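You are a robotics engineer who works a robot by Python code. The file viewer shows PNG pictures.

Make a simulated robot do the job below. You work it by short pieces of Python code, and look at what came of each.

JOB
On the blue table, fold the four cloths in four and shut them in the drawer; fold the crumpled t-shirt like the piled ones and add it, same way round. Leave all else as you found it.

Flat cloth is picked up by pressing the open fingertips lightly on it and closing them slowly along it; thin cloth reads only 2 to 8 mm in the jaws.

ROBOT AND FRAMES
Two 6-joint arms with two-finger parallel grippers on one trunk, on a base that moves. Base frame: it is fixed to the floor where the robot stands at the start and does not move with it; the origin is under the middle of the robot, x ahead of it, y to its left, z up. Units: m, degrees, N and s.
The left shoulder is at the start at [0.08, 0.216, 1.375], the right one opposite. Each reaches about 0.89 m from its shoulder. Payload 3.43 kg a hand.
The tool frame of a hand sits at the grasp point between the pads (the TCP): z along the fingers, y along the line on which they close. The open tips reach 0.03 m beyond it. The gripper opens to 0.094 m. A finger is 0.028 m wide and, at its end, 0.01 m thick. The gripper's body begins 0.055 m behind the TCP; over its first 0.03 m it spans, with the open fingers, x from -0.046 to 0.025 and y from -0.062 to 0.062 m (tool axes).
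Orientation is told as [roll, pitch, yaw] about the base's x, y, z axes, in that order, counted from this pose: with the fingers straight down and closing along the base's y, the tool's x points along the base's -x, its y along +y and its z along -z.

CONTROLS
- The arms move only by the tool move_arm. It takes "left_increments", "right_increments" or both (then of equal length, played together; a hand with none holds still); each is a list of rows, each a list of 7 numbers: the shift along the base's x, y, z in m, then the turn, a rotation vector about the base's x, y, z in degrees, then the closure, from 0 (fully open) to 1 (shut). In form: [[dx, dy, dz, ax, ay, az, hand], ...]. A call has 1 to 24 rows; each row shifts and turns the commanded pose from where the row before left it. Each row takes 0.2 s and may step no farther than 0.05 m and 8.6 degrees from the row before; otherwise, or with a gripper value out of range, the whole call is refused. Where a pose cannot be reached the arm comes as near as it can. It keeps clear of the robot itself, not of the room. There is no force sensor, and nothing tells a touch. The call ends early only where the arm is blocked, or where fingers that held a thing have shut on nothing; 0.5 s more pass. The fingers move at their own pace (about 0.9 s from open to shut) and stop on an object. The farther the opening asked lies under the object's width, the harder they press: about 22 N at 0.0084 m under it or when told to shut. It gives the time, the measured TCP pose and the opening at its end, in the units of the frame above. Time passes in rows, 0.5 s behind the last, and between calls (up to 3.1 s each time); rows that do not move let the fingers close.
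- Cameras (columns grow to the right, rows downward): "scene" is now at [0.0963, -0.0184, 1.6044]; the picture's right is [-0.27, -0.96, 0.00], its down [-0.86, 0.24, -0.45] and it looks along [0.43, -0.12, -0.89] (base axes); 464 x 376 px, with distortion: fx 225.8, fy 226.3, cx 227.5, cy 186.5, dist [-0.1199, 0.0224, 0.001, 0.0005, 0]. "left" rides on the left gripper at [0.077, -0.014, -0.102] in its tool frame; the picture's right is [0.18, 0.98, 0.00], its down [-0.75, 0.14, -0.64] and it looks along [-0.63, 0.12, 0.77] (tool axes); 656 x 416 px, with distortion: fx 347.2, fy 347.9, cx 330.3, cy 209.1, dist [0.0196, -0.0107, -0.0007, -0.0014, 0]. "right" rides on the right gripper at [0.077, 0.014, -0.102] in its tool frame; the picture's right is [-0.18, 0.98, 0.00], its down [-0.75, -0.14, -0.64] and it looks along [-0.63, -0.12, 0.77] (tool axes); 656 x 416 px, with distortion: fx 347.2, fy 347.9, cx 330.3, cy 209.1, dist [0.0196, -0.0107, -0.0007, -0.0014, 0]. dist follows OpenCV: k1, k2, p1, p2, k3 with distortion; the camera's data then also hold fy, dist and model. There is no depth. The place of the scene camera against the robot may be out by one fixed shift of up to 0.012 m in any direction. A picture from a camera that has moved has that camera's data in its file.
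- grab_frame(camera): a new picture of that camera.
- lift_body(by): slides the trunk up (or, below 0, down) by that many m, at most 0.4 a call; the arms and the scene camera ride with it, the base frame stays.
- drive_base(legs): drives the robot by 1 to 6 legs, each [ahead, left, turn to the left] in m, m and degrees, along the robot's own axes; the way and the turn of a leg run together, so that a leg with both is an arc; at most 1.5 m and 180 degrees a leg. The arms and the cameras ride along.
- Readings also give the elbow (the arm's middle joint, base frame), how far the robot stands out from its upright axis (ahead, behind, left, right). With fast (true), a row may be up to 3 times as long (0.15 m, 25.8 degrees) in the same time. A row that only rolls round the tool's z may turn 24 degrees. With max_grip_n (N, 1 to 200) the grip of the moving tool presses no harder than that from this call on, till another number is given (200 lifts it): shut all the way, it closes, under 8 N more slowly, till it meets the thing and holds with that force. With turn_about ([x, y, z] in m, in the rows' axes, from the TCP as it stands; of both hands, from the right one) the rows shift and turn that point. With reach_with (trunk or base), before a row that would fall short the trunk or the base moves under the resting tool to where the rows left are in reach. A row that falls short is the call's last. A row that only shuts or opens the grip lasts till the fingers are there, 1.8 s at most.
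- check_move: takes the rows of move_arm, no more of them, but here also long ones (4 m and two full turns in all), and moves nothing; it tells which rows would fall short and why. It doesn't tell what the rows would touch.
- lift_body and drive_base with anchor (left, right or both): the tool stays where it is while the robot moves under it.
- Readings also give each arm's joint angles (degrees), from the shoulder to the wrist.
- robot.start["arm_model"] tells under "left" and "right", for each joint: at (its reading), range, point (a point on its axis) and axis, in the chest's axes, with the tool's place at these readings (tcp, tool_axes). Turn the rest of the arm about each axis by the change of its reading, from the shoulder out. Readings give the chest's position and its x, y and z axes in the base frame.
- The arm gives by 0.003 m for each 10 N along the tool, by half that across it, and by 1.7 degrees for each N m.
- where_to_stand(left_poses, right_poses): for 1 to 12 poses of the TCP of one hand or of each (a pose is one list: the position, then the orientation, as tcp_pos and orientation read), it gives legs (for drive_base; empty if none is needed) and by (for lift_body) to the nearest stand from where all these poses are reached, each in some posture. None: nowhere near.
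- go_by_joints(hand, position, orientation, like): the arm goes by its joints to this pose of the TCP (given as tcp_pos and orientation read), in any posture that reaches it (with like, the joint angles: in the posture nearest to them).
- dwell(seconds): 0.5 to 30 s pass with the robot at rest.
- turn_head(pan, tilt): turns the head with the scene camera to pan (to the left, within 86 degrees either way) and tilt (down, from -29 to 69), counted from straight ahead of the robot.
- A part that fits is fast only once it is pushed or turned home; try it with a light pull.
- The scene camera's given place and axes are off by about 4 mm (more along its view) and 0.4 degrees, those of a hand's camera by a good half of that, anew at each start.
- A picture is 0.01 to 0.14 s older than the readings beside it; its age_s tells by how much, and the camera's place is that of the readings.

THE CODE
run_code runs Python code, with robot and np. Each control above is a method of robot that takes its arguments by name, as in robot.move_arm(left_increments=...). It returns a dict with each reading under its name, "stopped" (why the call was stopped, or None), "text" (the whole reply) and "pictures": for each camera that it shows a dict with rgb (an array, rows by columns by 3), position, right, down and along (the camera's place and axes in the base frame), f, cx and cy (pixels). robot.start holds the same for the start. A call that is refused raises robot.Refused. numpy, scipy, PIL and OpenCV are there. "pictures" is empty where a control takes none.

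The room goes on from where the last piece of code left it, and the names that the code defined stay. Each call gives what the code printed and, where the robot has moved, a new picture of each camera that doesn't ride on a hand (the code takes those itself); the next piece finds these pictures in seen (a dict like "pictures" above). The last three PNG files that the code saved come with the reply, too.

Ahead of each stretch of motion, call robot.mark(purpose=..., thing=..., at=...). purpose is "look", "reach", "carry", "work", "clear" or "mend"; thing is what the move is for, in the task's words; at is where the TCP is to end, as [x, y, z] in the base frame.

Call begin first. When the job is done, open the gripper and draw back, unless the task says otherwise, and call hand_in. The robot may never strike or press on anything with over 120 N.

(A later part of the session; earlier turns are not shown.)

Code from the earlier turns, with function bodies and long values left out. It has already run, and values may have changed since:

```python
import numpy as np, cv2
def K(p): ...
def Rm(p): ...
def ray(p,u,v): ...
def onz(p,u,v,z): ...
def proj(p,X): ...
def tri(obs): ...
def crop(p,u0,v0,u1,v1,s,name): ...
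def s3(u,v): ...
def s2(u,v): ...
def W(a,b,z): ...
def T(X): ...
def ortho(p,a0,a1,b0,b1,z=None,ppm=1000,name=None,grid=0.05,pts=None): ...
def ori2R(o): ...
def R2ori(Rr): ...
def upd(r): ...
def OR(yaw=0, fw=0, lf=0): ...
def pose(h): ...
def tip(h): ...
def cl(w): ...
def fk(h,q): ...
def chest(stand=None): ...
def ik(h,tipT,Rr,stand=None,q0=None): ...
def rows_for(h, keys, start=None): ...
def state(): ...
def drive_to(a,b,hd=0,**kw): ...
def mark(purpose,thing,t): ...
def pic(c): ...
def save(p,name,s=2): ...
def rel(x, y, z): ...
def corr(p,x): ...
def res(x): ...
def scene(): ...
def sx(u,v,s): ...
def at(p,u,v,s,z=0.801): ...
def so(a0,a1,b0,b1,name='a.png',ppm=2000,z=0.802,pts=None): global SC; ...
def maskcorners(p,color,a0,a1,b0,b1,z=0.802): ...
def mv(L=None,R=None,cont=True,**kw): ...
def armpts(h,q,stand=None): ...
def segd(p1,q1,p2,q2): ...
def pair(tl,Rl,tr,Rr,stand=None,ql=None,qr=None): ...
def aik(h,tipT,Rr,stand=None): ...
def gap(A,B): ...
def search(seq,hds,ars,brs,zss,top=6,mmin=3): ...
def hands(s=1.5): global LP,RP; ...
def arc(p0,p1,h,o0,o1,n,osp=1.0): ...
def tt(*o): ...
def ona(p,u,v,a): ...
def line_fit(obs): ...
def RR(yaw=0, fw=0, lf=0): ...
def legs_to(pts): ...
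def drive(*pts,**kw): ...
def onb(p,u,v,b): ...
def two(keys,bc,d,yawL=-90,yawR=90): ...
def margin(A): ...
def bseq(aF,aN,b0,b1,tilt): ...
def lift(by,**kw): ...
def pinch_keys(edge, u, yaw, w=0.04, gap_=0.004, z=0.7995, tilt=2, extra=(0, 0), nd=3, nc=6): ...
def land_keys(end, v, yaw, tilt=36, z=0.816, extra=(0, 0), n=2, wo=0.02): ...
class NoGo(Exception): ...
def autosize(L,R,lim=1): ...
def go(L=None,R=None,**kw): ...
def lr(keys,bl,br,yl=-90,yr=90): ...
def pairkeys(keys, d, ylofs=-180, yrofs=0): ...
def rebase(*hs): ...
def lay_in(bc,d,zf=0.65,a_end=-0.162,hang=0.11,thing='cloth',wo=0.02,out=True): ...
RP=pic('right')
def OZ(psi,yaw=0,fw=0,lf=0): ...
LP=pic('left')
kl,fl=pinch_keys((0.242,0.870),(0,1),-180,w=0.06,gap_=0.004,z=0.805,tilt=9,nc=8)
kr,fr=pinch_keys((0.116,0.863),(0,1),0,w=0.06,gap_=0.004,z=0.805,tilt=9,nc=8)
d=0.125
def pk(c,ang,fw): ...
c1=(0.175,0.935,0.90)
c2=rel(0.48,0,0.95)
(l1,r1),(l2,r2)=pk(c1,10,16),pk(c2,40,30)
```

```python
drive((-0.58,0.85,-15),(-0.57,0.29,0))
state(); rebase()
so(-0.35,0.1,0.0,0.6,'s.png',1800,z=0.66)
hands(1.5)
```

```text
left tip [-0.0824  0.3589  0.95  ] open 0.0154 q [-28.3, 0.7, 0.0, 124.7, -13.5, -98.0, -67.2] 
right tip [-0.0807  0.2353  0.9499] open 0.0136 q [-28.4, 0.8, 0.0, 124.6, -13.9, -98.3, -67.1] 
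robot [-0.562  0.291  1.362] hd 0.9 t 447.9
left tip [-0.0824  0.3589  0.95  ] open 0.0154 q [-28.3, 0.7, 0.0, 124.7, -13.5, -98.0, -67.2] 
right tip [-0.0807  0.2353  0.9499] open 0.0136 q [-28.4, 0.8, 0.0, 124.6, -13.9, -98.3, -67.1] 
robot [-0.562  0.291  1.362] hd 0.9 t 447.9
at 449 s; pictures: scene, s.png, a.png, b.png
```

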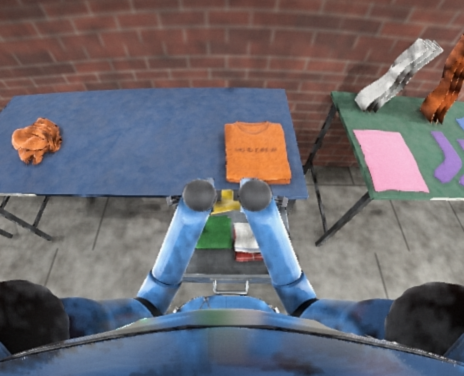

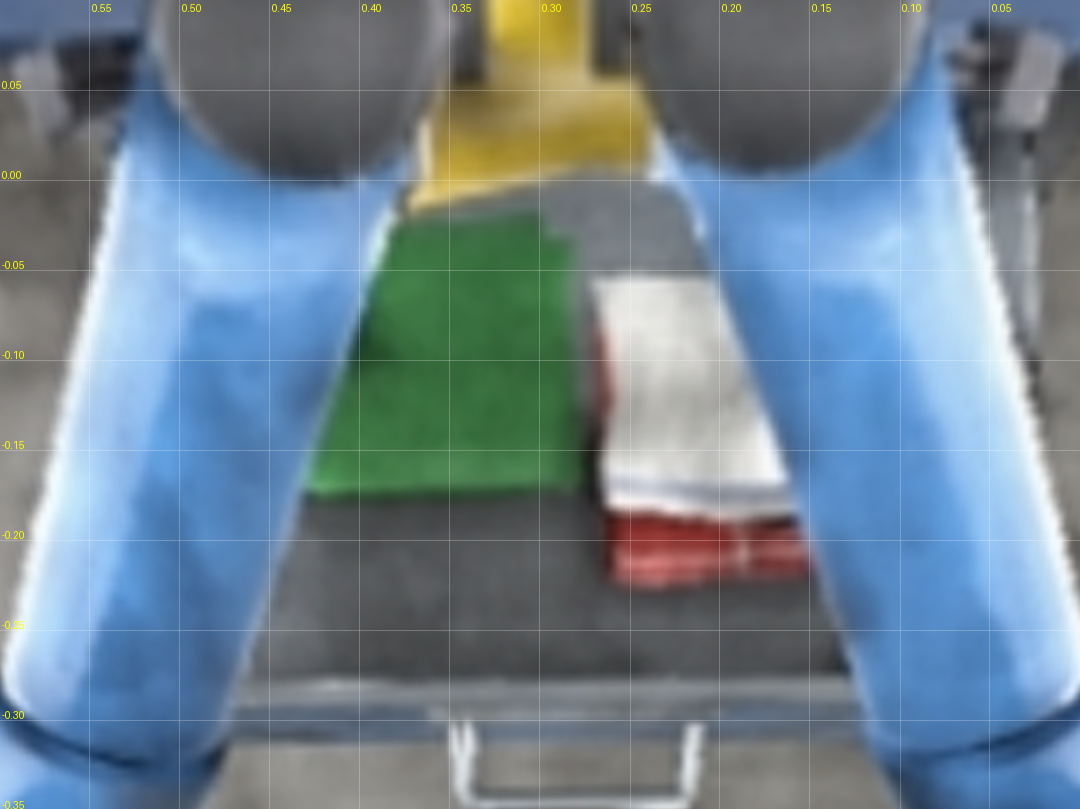

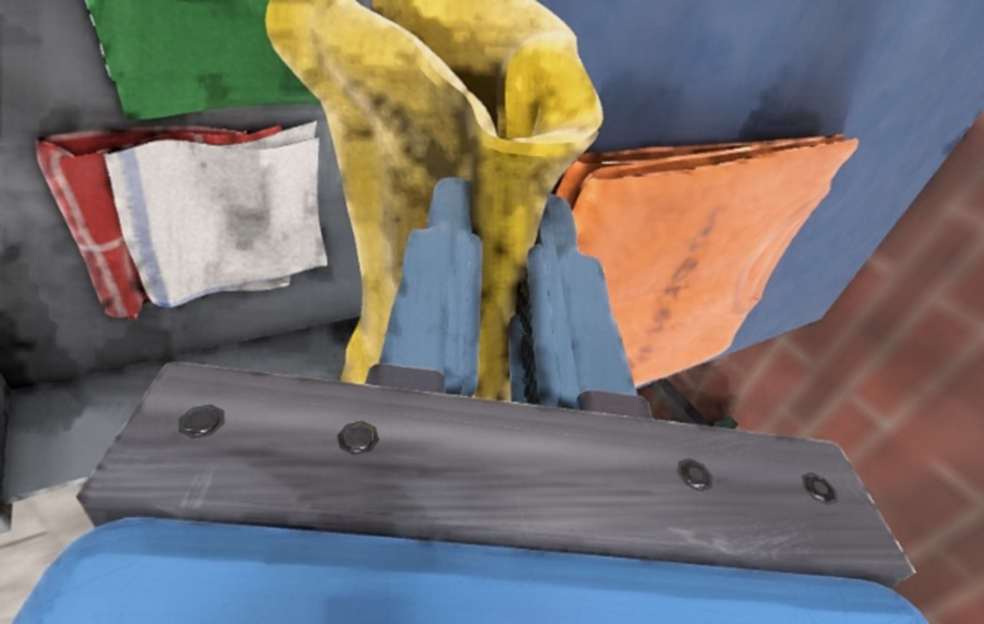

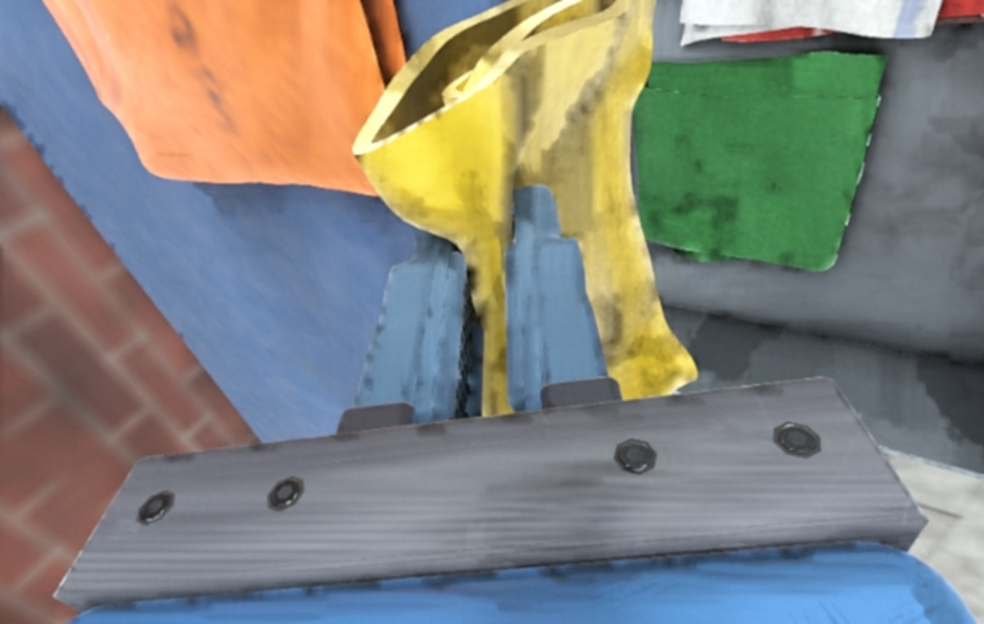

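```python
from PIL import Image, ImageOps
acc=np.mean([pic('right')['rgb'].astype(float) for i in range(6)],axis=0)
g=acc[20:195,410:605,1]
g=np.clip((g-60)/(150-60),0,1)*255
Image.fromarray(g.astype(np.uint8)).resize((195*6,175*6),Image.BICUBIC).save('b.png')
acc=np.mean([pic('left')['rgb'].astype(float) for i in range(6)],axis=0)
Image.fromarray(acc[0:230,10:240].astype(np.uint8)).resize((230*5,230*5),Image.BICUBIC).save('a.png')
```

```text
at 449 s; pictures: b.png, a.png
```

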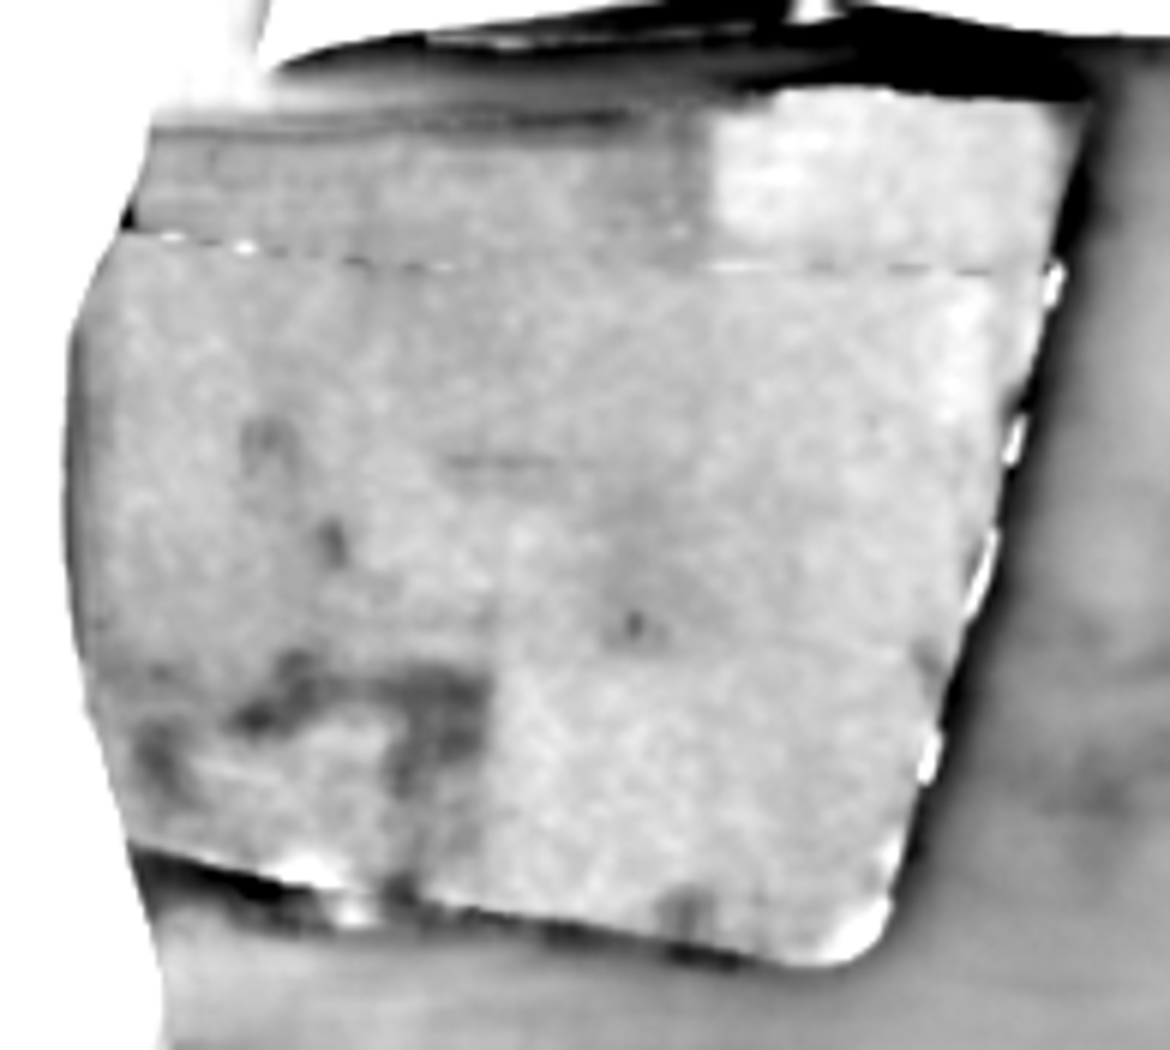

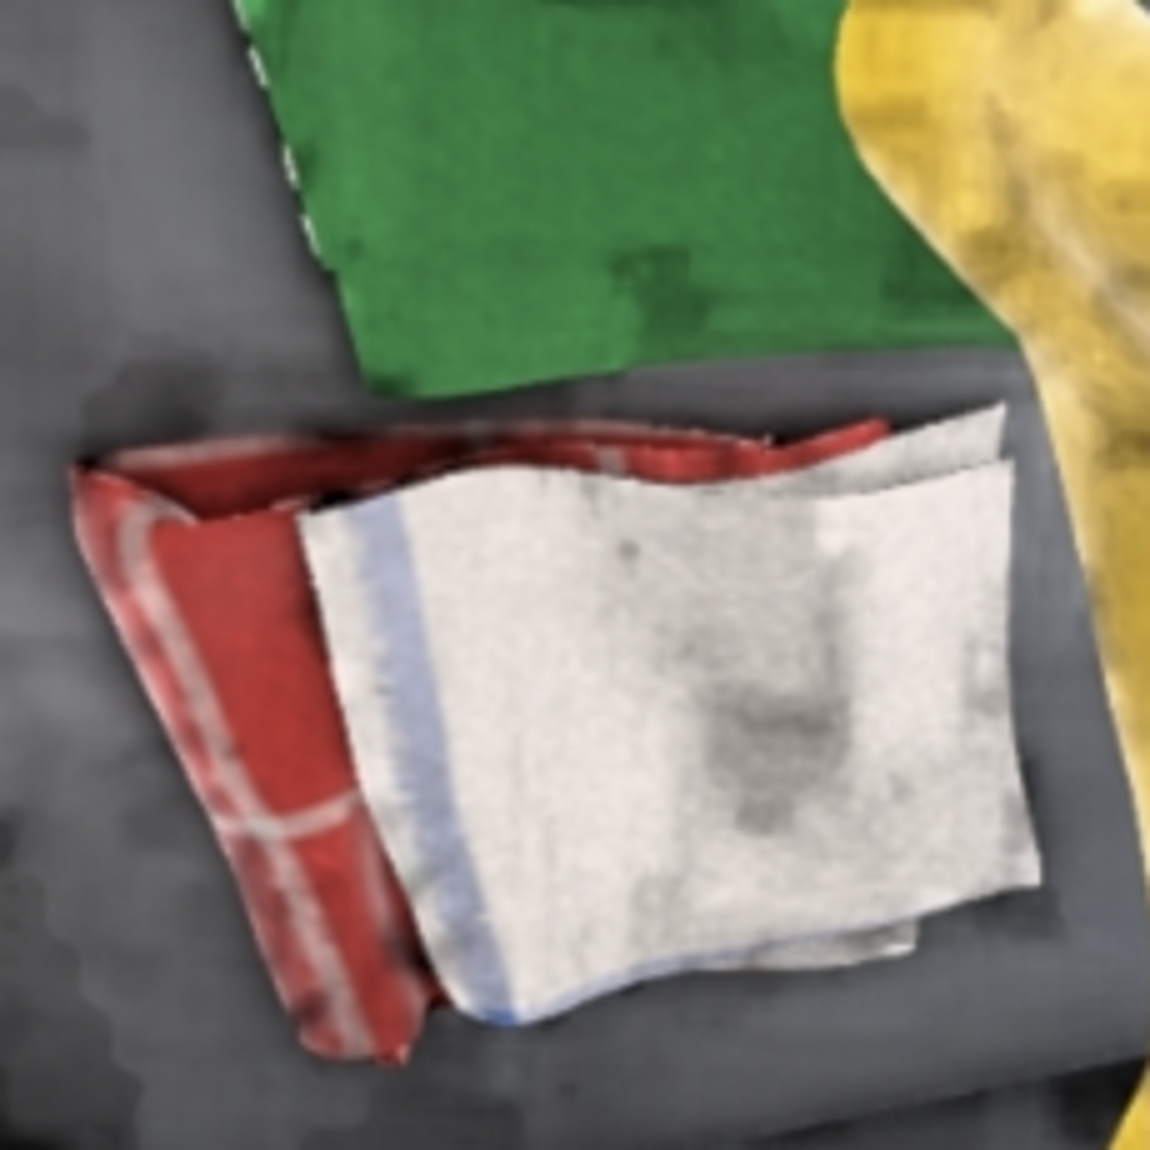

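```python
d=0.124; bc=0.186
def side(keys,bc,d):
    return dict(L=[(n,(a,bc+d/2,z),OR(-90,fw,0),g) for n,a,z,fw,g in keys],R=[(n,(a,bc-d/2,z),OR(90,fw,0),g) for n,a,z,fw,g in keys])
mark('carry','yellow cloth',(-0.152,bc,0.70))
go(**side([(5,-0.075,0.87,22,None),(3,-0.062,0.805,18,None)],bc,d))
hands(1.5)
```

```text
left tip [-0.0611  0.248   0.8055] open 0.015 q [-37.4, 12.8, 0.0, 86.0, -10.8, -83.9, -53.5] err mm [0.7 0.1 0.5]
right tip [-0.0618  0.1248  0.8043] open 0.0136 q [-6.8, -1.2, 0.0, 103.1, -2.0, -84.0, -82.7] err mm [ 0.2  0.7 -0.7]
robot [-0.562  0.292  1.362] hd 0.9 t 450.7
at 451 s; pictures: scene, a.png, b.png
```

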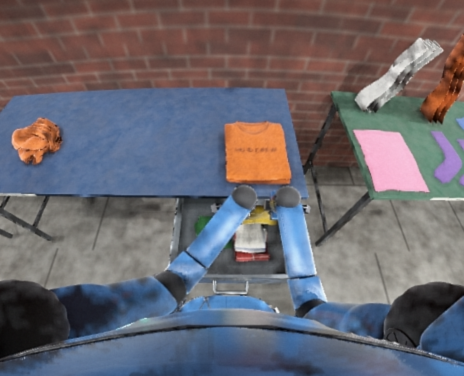

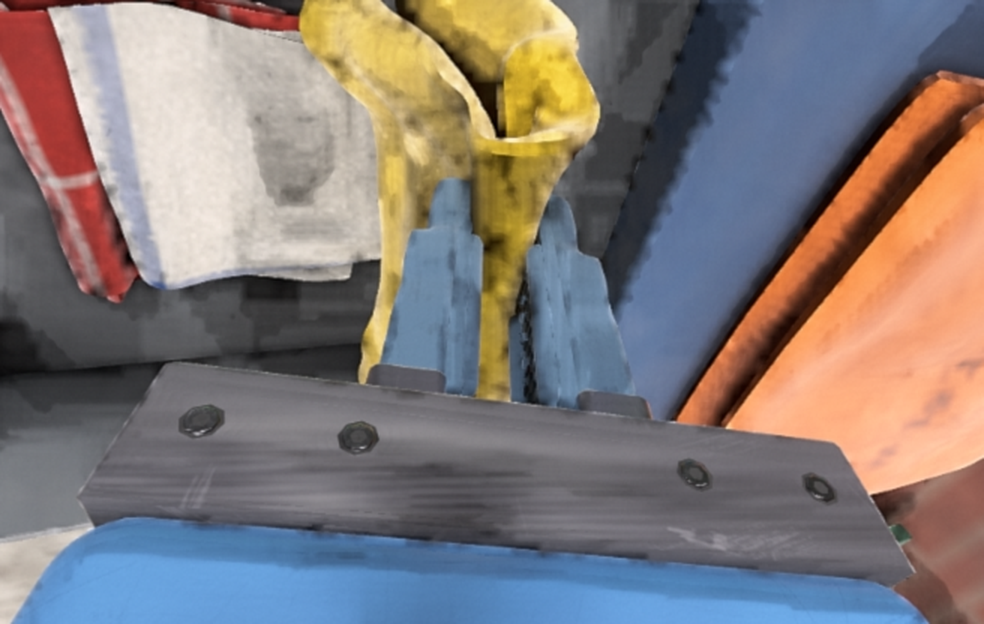

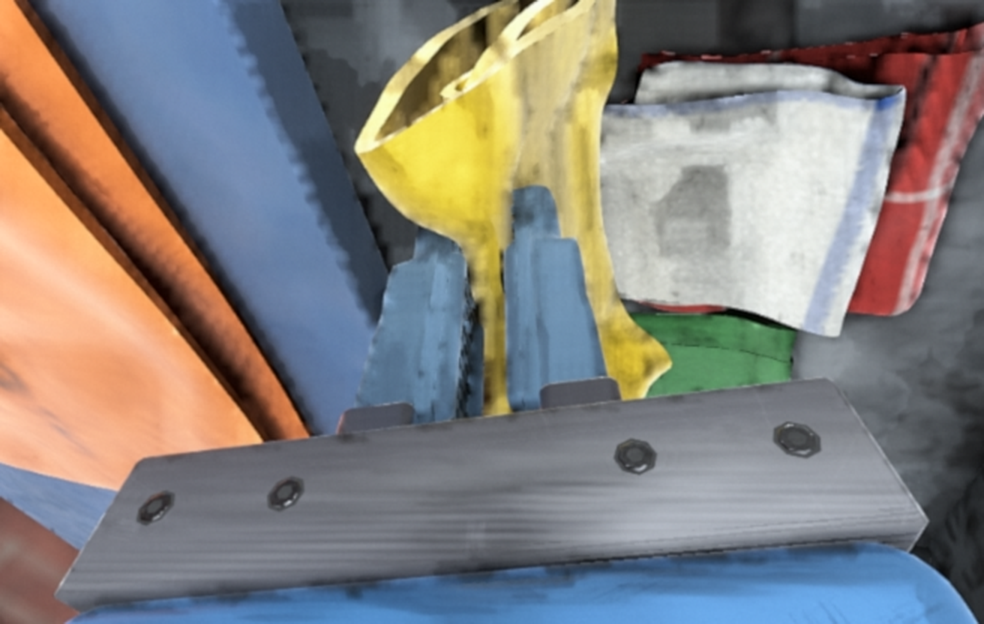

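```python
tt((LP,302,25,1.5),(RP,672,365,1.5))
tt((LP,378,130,1.5),(RP,612,295,1.5))
tt((LP,360,355,1.5),(RP,617,60,1.5))
p=scene(); crop(p,190,180,310,280,8,'s.png')
```

```text
[-0.1089  0.2727  0.7139] [array([-0.3, -0.1]), array([-0.2, -0. ])]
[-0.0778  0.2327  0.7035] [array([2.8, 0.4]), array([ 2.2, -0.1])]
[-0.0857  0.1089  0.7165] [array([1., 0.]), array([ 1.5, -0.2])]
at 451 s; pictures: s.png
```

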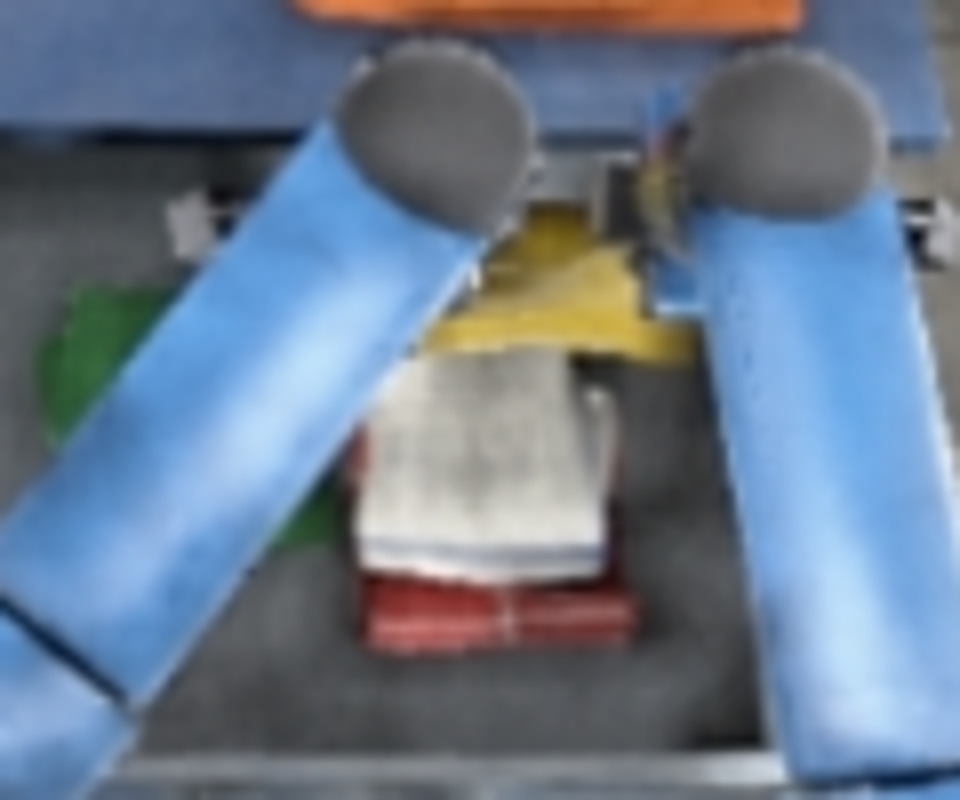

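```python
go(**side([(3,-0.047,0.787,34,None),(3,-0.09,0.766,42,None),(2,-0.125,0.746,42,None),(2,-0.155,0.722,36,None),(2,-0.170,0.703,29,None)],bc,d))
hands(1.5)
```

```text
left tip [-0.1702  0.248   0.7032] open 0.0147 q [-53.0, -2.3, 0.0, 82.6, -25.2, -63.8, -29.9] err mm [-0.2  0.1  0.2]
right tip [-0.1705  0.125   0.7031] open 0.0133 q [-12.4, -22.1, 0.0, 99.8, -7.8, -49.5, -73.5] err mm [-0.5  0.8  0.1]
robot [-0.563  0.292  1.362] hd 0.9 t 454.4
at 454 s; pictures: scene, a.png, b.png
```

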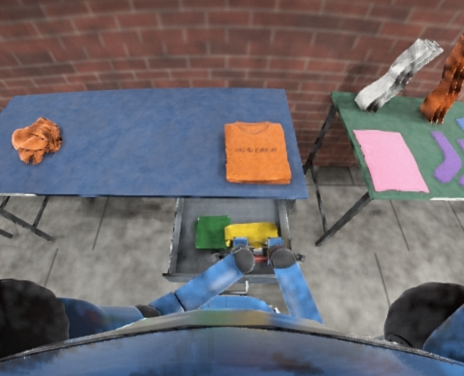

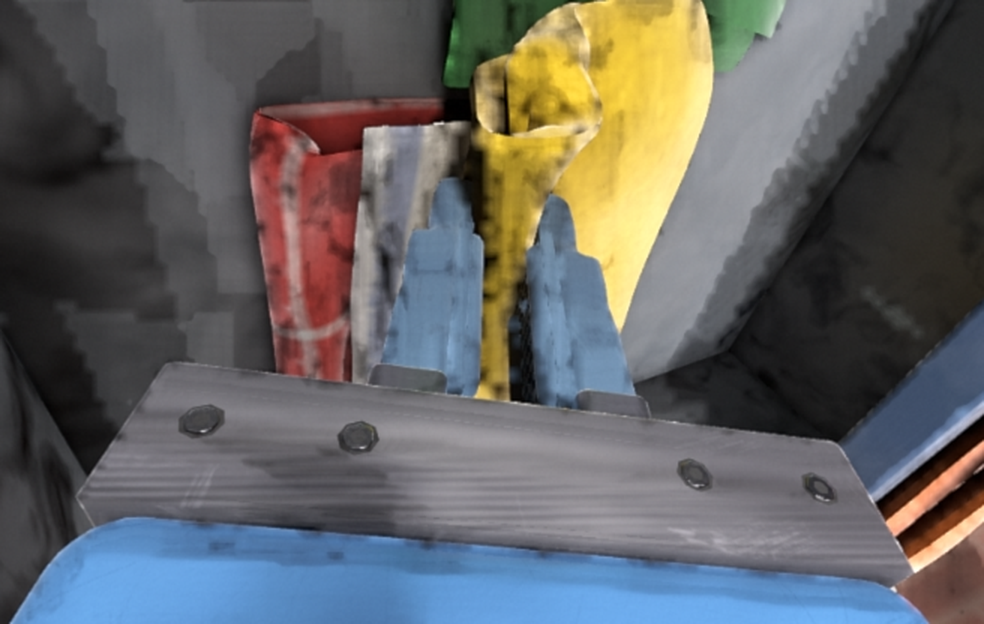

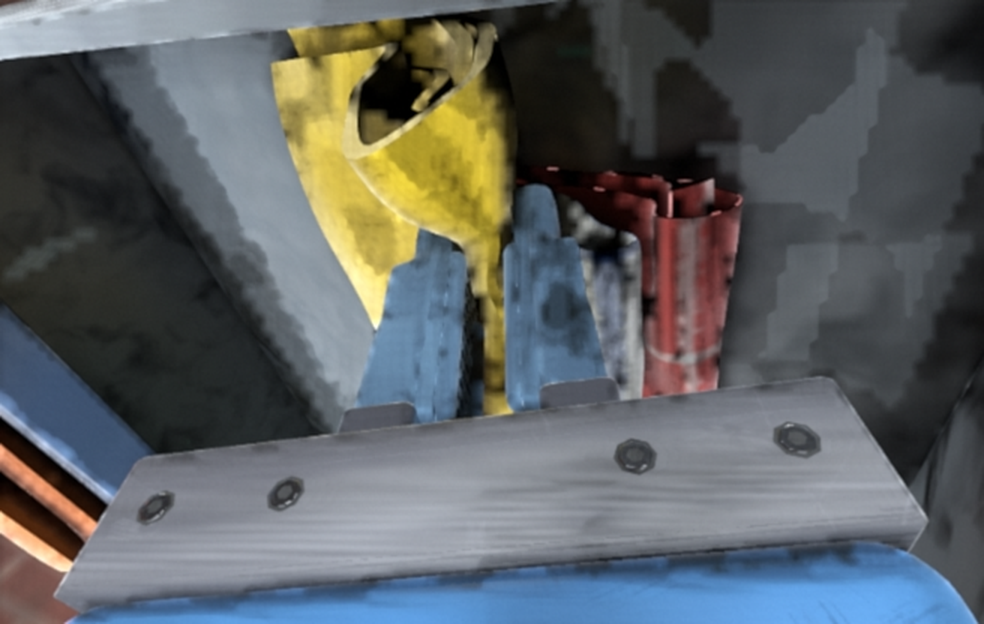

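```python
mark('clear','yellow cloth',(-0.19,bc,0.80))
go(**side([(3,-0.175,0.702,29,cl(0.036)),(2,-0.188,0.722,24,None),(2,-0.196,0.748,20,None),(2,-0.19,0.80,20,None)],bc,d))
hands(1.5)
so(-0.35,0.1,0.0,0.6,'s.png',1800,z=0.68)
```

```text
left tip [-0.191   0.2492  0.8001] open 0.0357 q [-51.2, -3.0, 0.0, 103.8, -15.3, -87.9, -40.8] err mm [-0.9  1.1  0.1]
right tip [-0.1905  0.1245  0.8001] open 0.0364 q [-12.1, -22.6, 0.0, 120.7, -4.7, -78.7, -77.0] err mm [-0.4  0.7  0.1]
robot [-0.562  0.292  1.362] hd 0.9 t 456.6
at 457 s; pictures: scene, a.png, b.png, s.png
```

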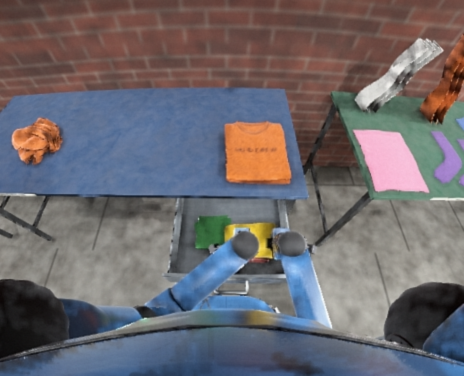

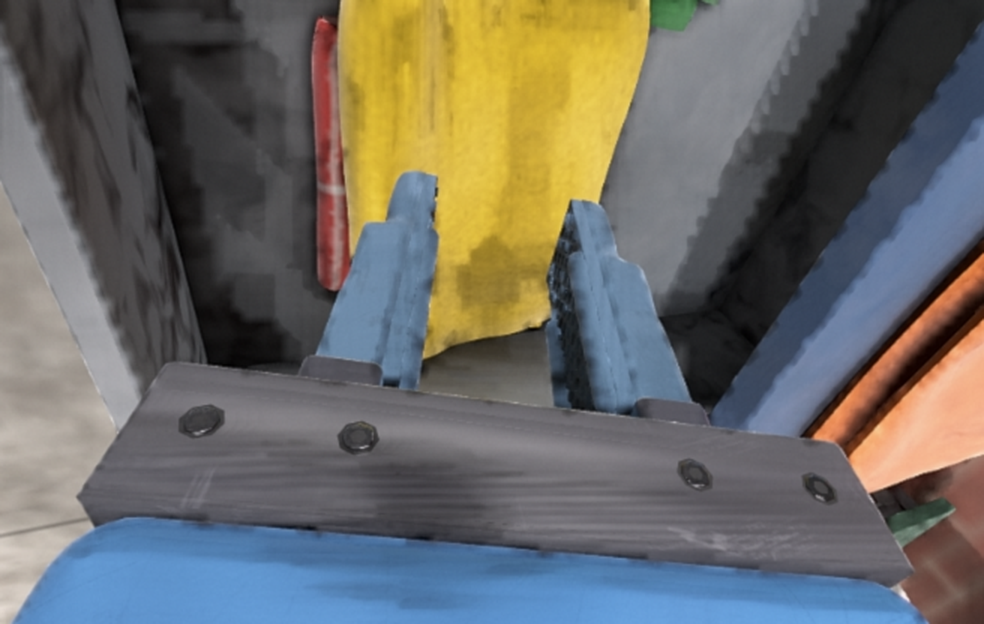

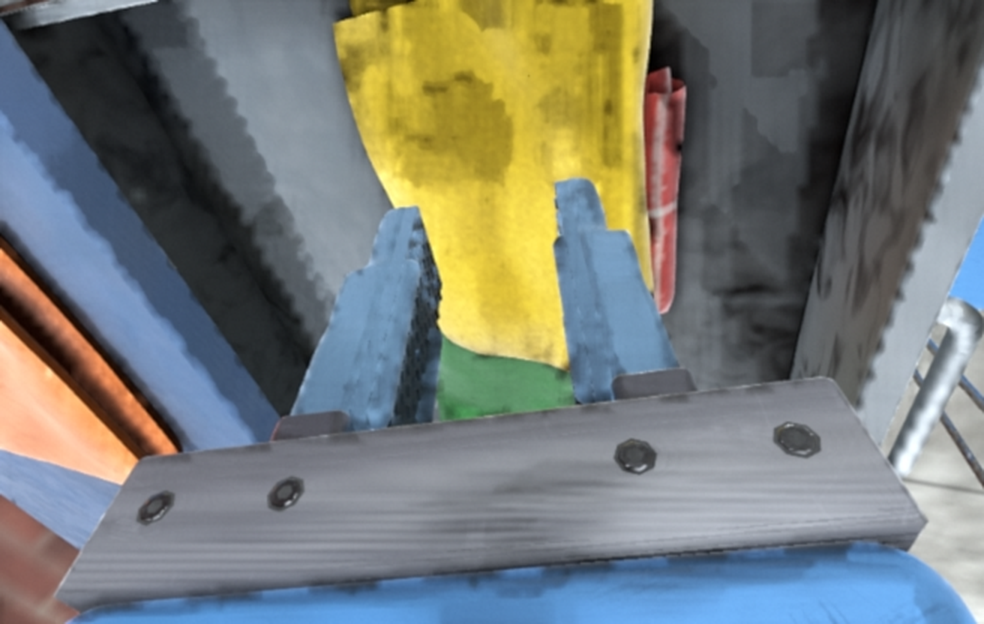

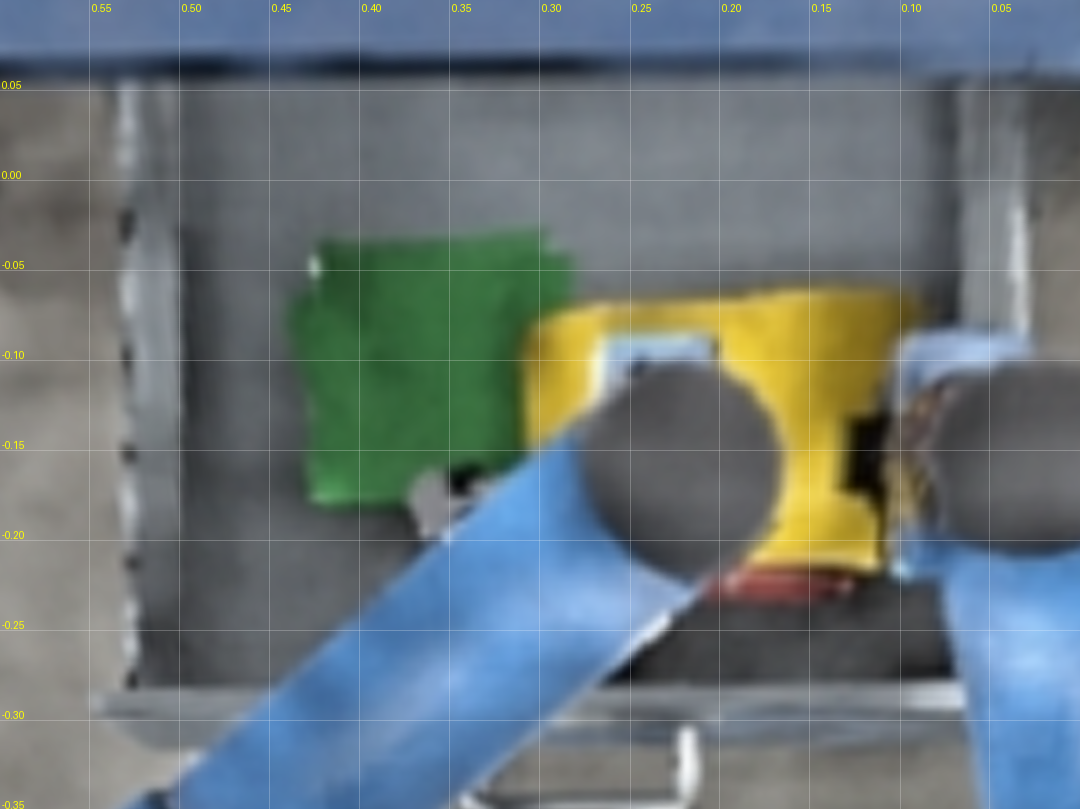

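```python
rebase()
mark('mend','green cloth',(-0.152,0.412,0.652))
go(L=[(5,(-0.15,0.408,0.735),OR(-90,5,3),cl(0.05))],R=[(5,(-0.15,0.322,0.735),OR(90,5,10),cl(0.05))])
hands(1.5)
```

```text
left tip [-0.1484  0.4081  0.7346] open 0.0497 q [-20.5, -3.3, 0.0, 94.6, -4.5, -87.3, -70.2] err mm [ 1.5  0.2 -0.4]
right tip [-0.1498  0.3226  0.7353] open 0.0504 q [-32.6, 2.4, 0.0, 87.8, 5.7, -80.5, -57.2] err mm [0.2 0.5 0.3]
robot [-0.562  0.293  1.362] hd 0.9 t 458.7
at 459 s; pictures: scene, a.png, b.png
```

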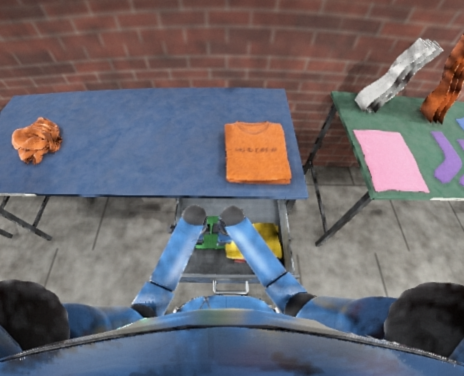

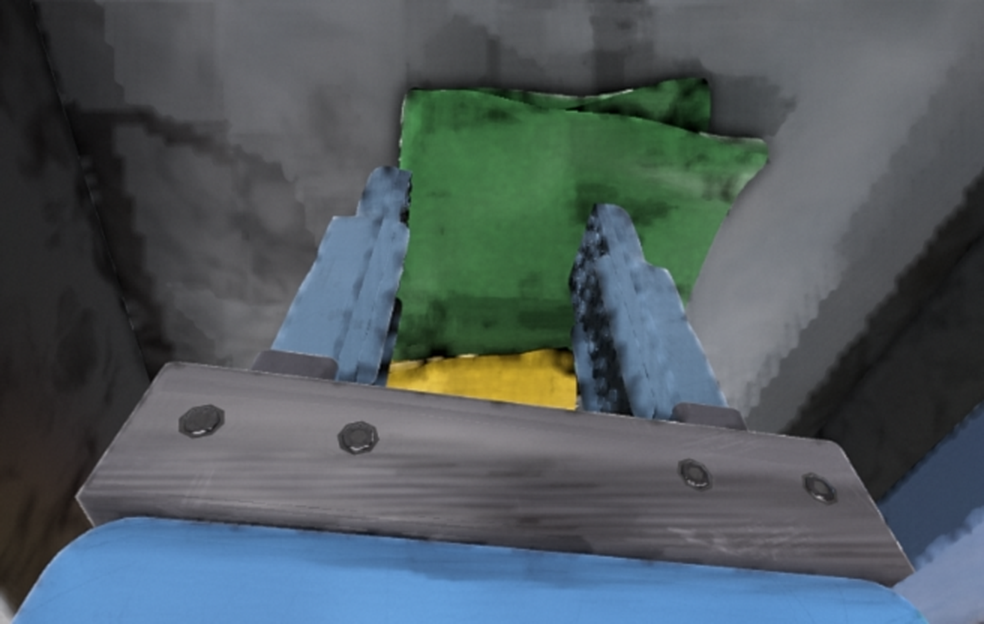

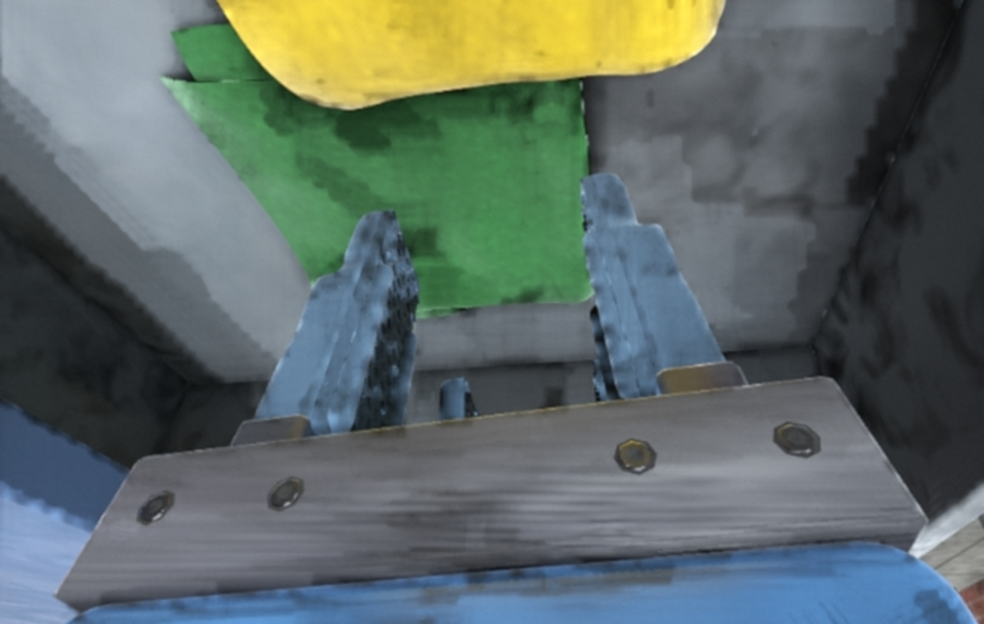

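```python
for nm,u,v in [('near left',407,90),('fold mid',395,300),('lower far-left',708,79),('upper far-left',767,142),('far edge',690,295)]: print('L',nm,np.round(at(LP,u,v,1.5,0.655),4))
for nm,u,v in [('top corner',160,77),('2nd corner',172,33),('fold',581,85),('fold',590,200),('near left',592,298)]: print('R',nm,np.round(at(RP,u,v,1.5,0.655),4))
tt((LP,407,90,1.5),(RP,592,300,1.5))
tt((LP,545,350,1.5),(RP,348,108,1.5))
crop(LP,250,30,530,260,4,'a.png')
```

```text
L near left [-0.1775  0.421   0.655 ]
L fold mid [-0.1757  0.321   0.655 ]
L lower far-left [-0.0599  0.4434  0.655 ]
L upper far-left [-0.0218  0.4233  0.655 ]
L far edge [-0.0223  0.3406  0.655 ]
R top corner [-0.0149  0.2978  0.655 ]
R 2nd corner [-0.031   0.2837  0.655 ]
R fold [-0.1776  0.3269  0.655 ]
R fold [-0.1783  0.3823  0.655 ]
R near left [-0.1759  0.4517  0.655 ]
[-0.1765  0.427   0.6775] [array([1.5, 0.2]), array([ 1. , -0.1])]
[-0.0964  0.3112  0.675 ] [array([3.4, 1.3]), array([ 4.9, -1.5])]
at 459 s; pictures: a.png
```

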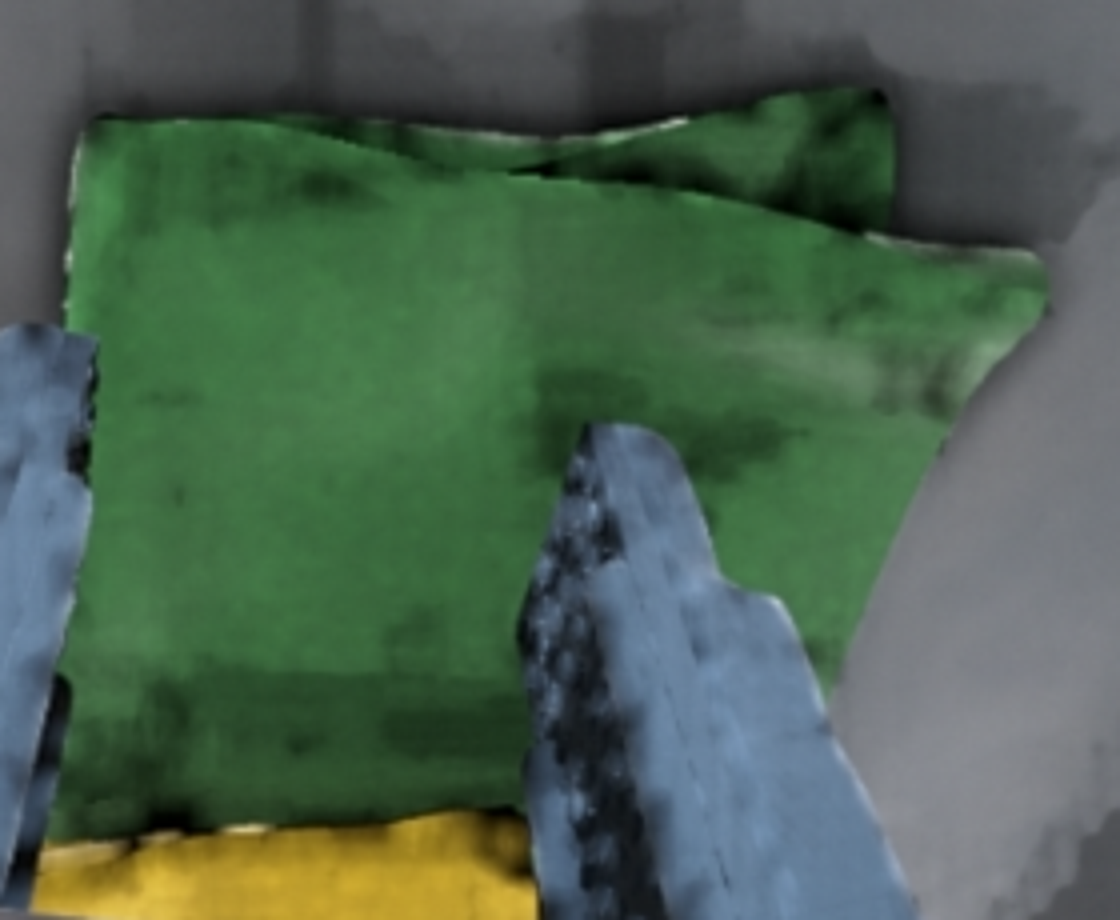

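```python
def gk(b,yaw,lf,z):
    R=OR(yaw,3.5,lf)
    return [(3,(-0.158,b,z+0.007),R,cl(0.05)),(1,(-0.158,b,z+0.001),None,None),(1,(-0.158,b,z),None,None),(8,(-0.138,b,z),None,1.0),(2,(-0.138,b,z+0.002),None,None),(3,(-0.13,b,z+0.045),OR(yaw,8,lf),None)]
go(L=gk(0.410,-90,3,0.651),R=gk(0.328,90,10,0.6525))
hands(1.5)
```

```text
left tip [-0.1288  0.4099  0.6961] open 0.0032 q [-19.6, -0.9, 0.0, 84.9, -5.3, -77.5, -70.2] err mm [ 1.3 -0.   0.1]
right tip [-0.1302  0.3284  0.698 ] open 0.0066 q [-32.6, 5.1, 0.0, 77.5, 4.5, -70.3, -57.5] err mm [-0.1  0.2  0.4]
robot [-0.562  0.292  1.362] hd 0.9 t 462.7
at 463 s; pictures: scene, a.png, b.png
```

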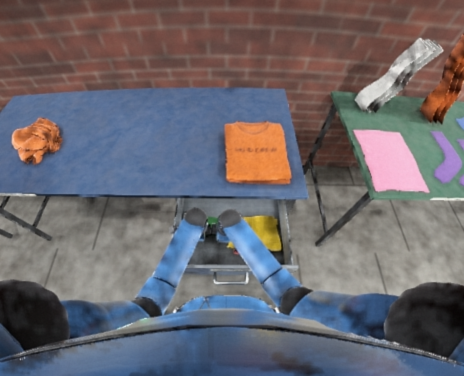

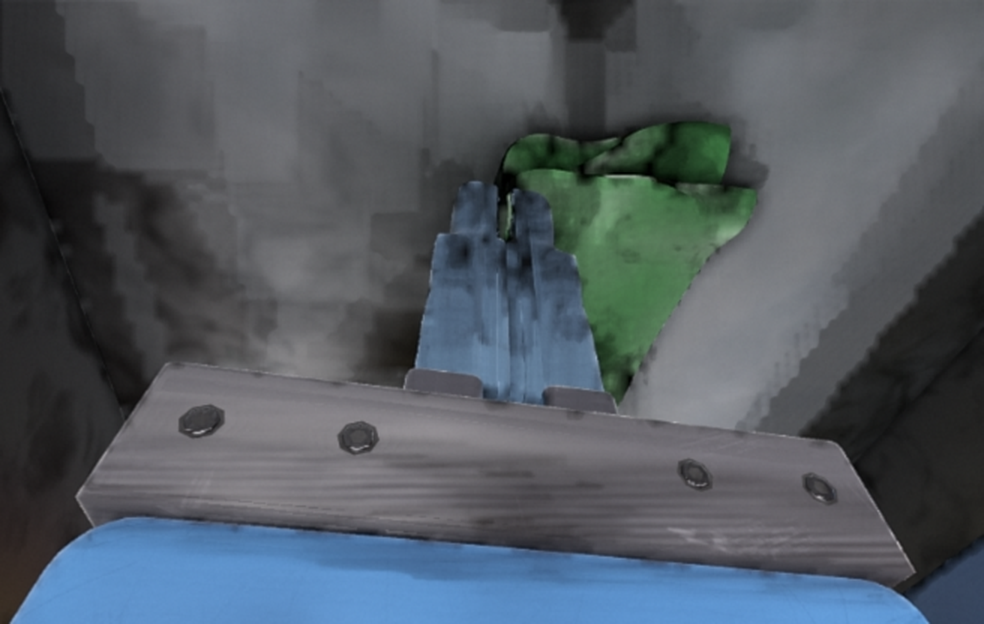

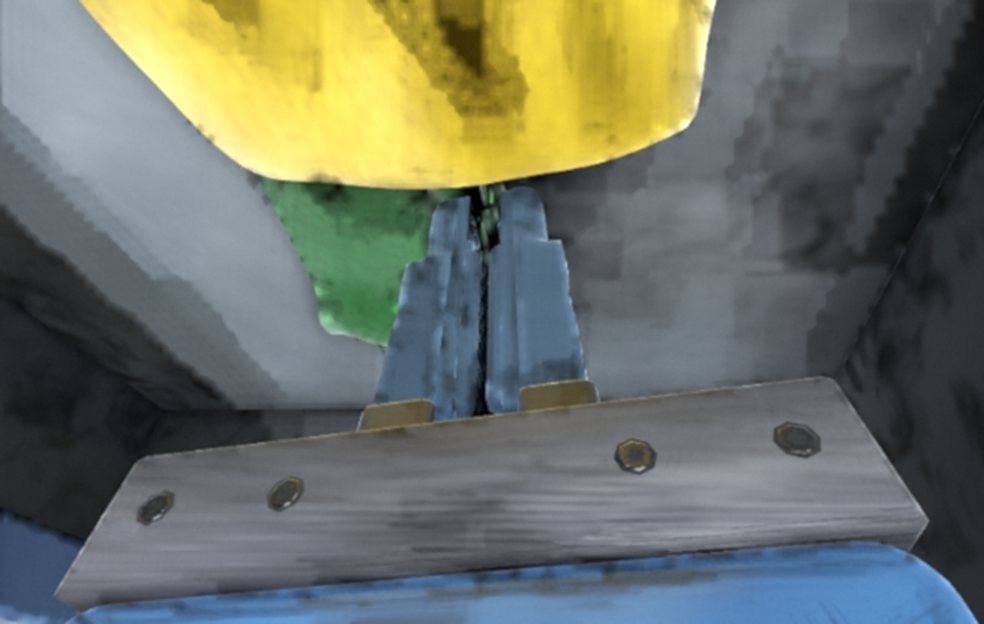

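```python
mark('mend','green cloth',(-0.075,0.45,0.80))
go(L=[(2,(-0.11,0.435,0.725),OR(-90,12,2),None),(4,(-0.075,0.455,0.805),OR(-90,20,0),None)],
   R=[(2,(-0.11,0.353,0.726),OR(90,12,9),None),(4,(-0.075,0.373,0.805),OR(90,20,8),None)])
hands(1.5)
acc=np.mean([scene()['rgb'].astype(float) for i in range(4)],axis=0)
Image.fromarray(acc[180:270,160:280].astype(np.uint8)).resize((120*9,90*9),Image.BICUBIC).save('s.png')
```

```text
left tip [-0.0739  0.4547  0.805 ] open 0.0032 q [-10.0, -3.1, 0.0, 104.7, -3.1, -82.0, -80.8] err mm [ 1.2 -0.3  0. ]
right tip [-0.0754  0.3729  0.8054] open 0.0066 q [-38.1, 9.5, 0.0, 89.4, -6.0, -78.0, -51.2] err mm [-0.4 -0.3  0.4]
robot [-0.562  0.292  1.362] hd 0.9 t 465.1
at 467 s; pictures: scene, a.png, b.png, s.png
```

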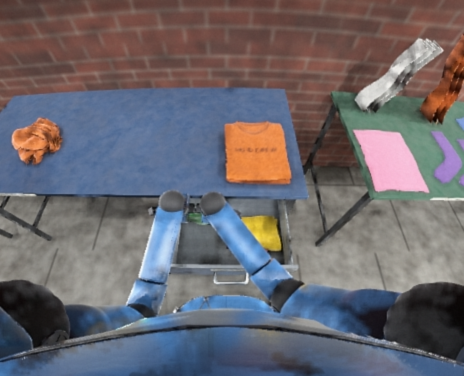

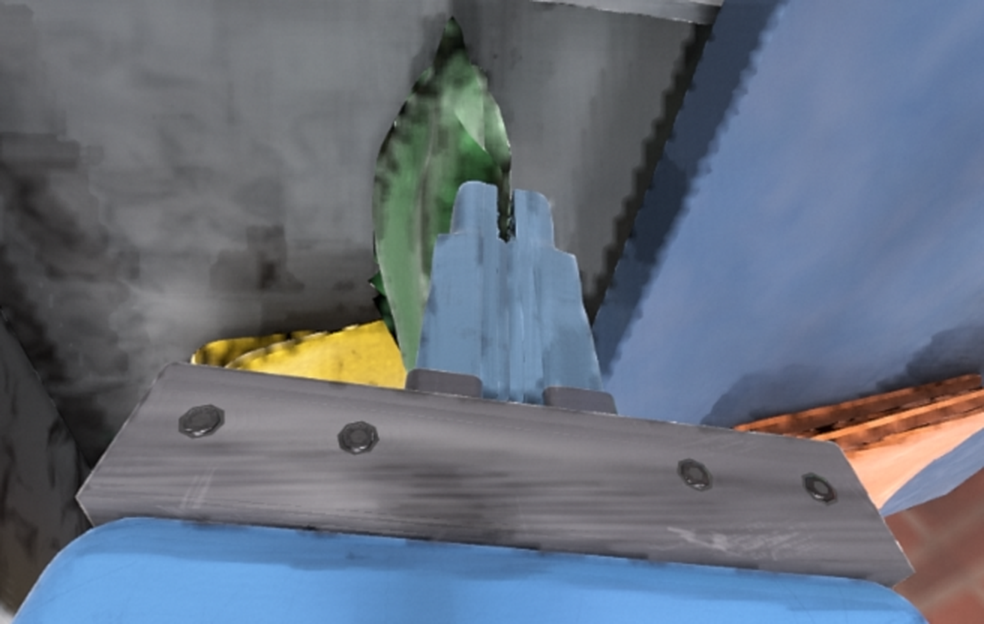

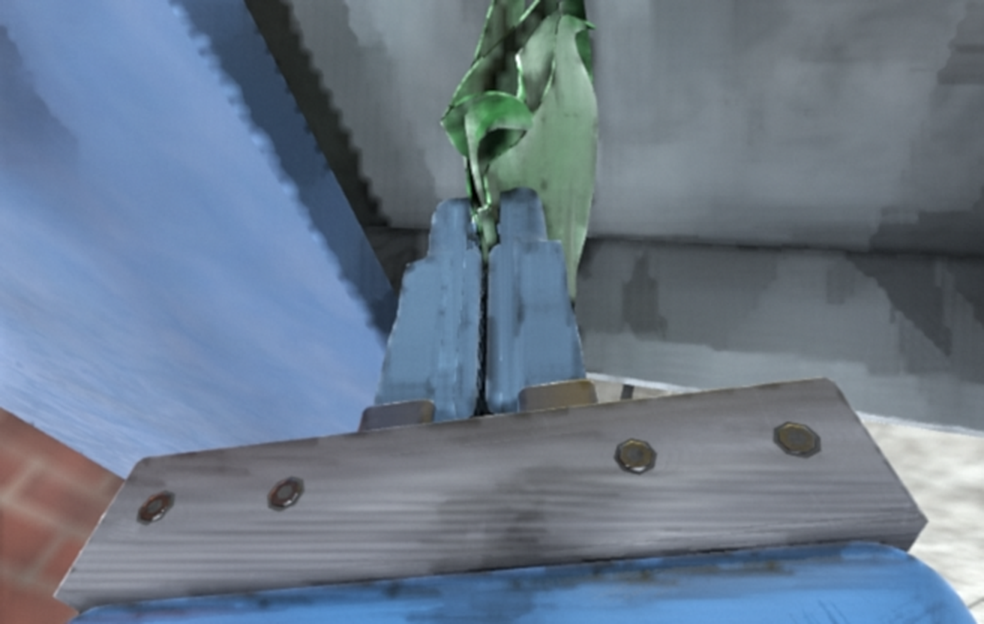

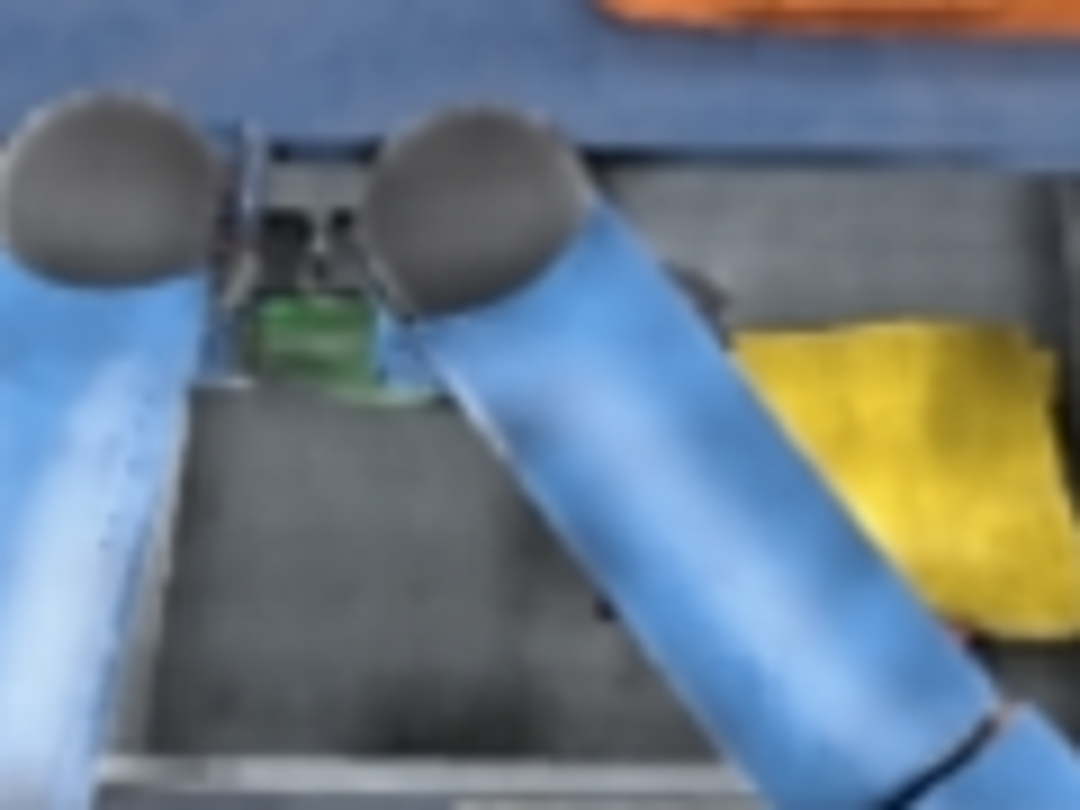

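```python
mark('look','green cloth',(-0.075,0.373,0.81))
go(L=[(3,(-0.075,0.455,0.81),OR(-90,20,-18),None)],R=[(3,(-0.075,0.373,0.81),OR(90,20,-10),None)])
robot.dwell(seconds=0.5)
hands(1.5)
acc=np.mean([pic('right')['rgb'].astype(float) for i in range(4)],axis=0)
Image.fromarray(np.clip(acc[0:200,240:440]*1.4,0,255).astype(np.uint8)).resize((1200,1200),Image.BICUBIC).save('b.png')
```

```text
left tip [-0.0731  0.4545  0.8104] open 0.0032 q [2.1, -3.6, 0.0, 104.2, 18.9, -81.2, -92.6] err mm [ 1.9 -0.5  0.3]
right tip [-0.0746  0.3738  0.8103] open 0.0066 q [-45.1, 17.8, 0.0, 78.8, -21.1, -89.2, -45.1] err mm [0.4 0.6 0.4]
robot [-0.562  0.293  1.362] hd 0.9 t 467.6
at 468 s; pictures: scene, a.png, b.png
```

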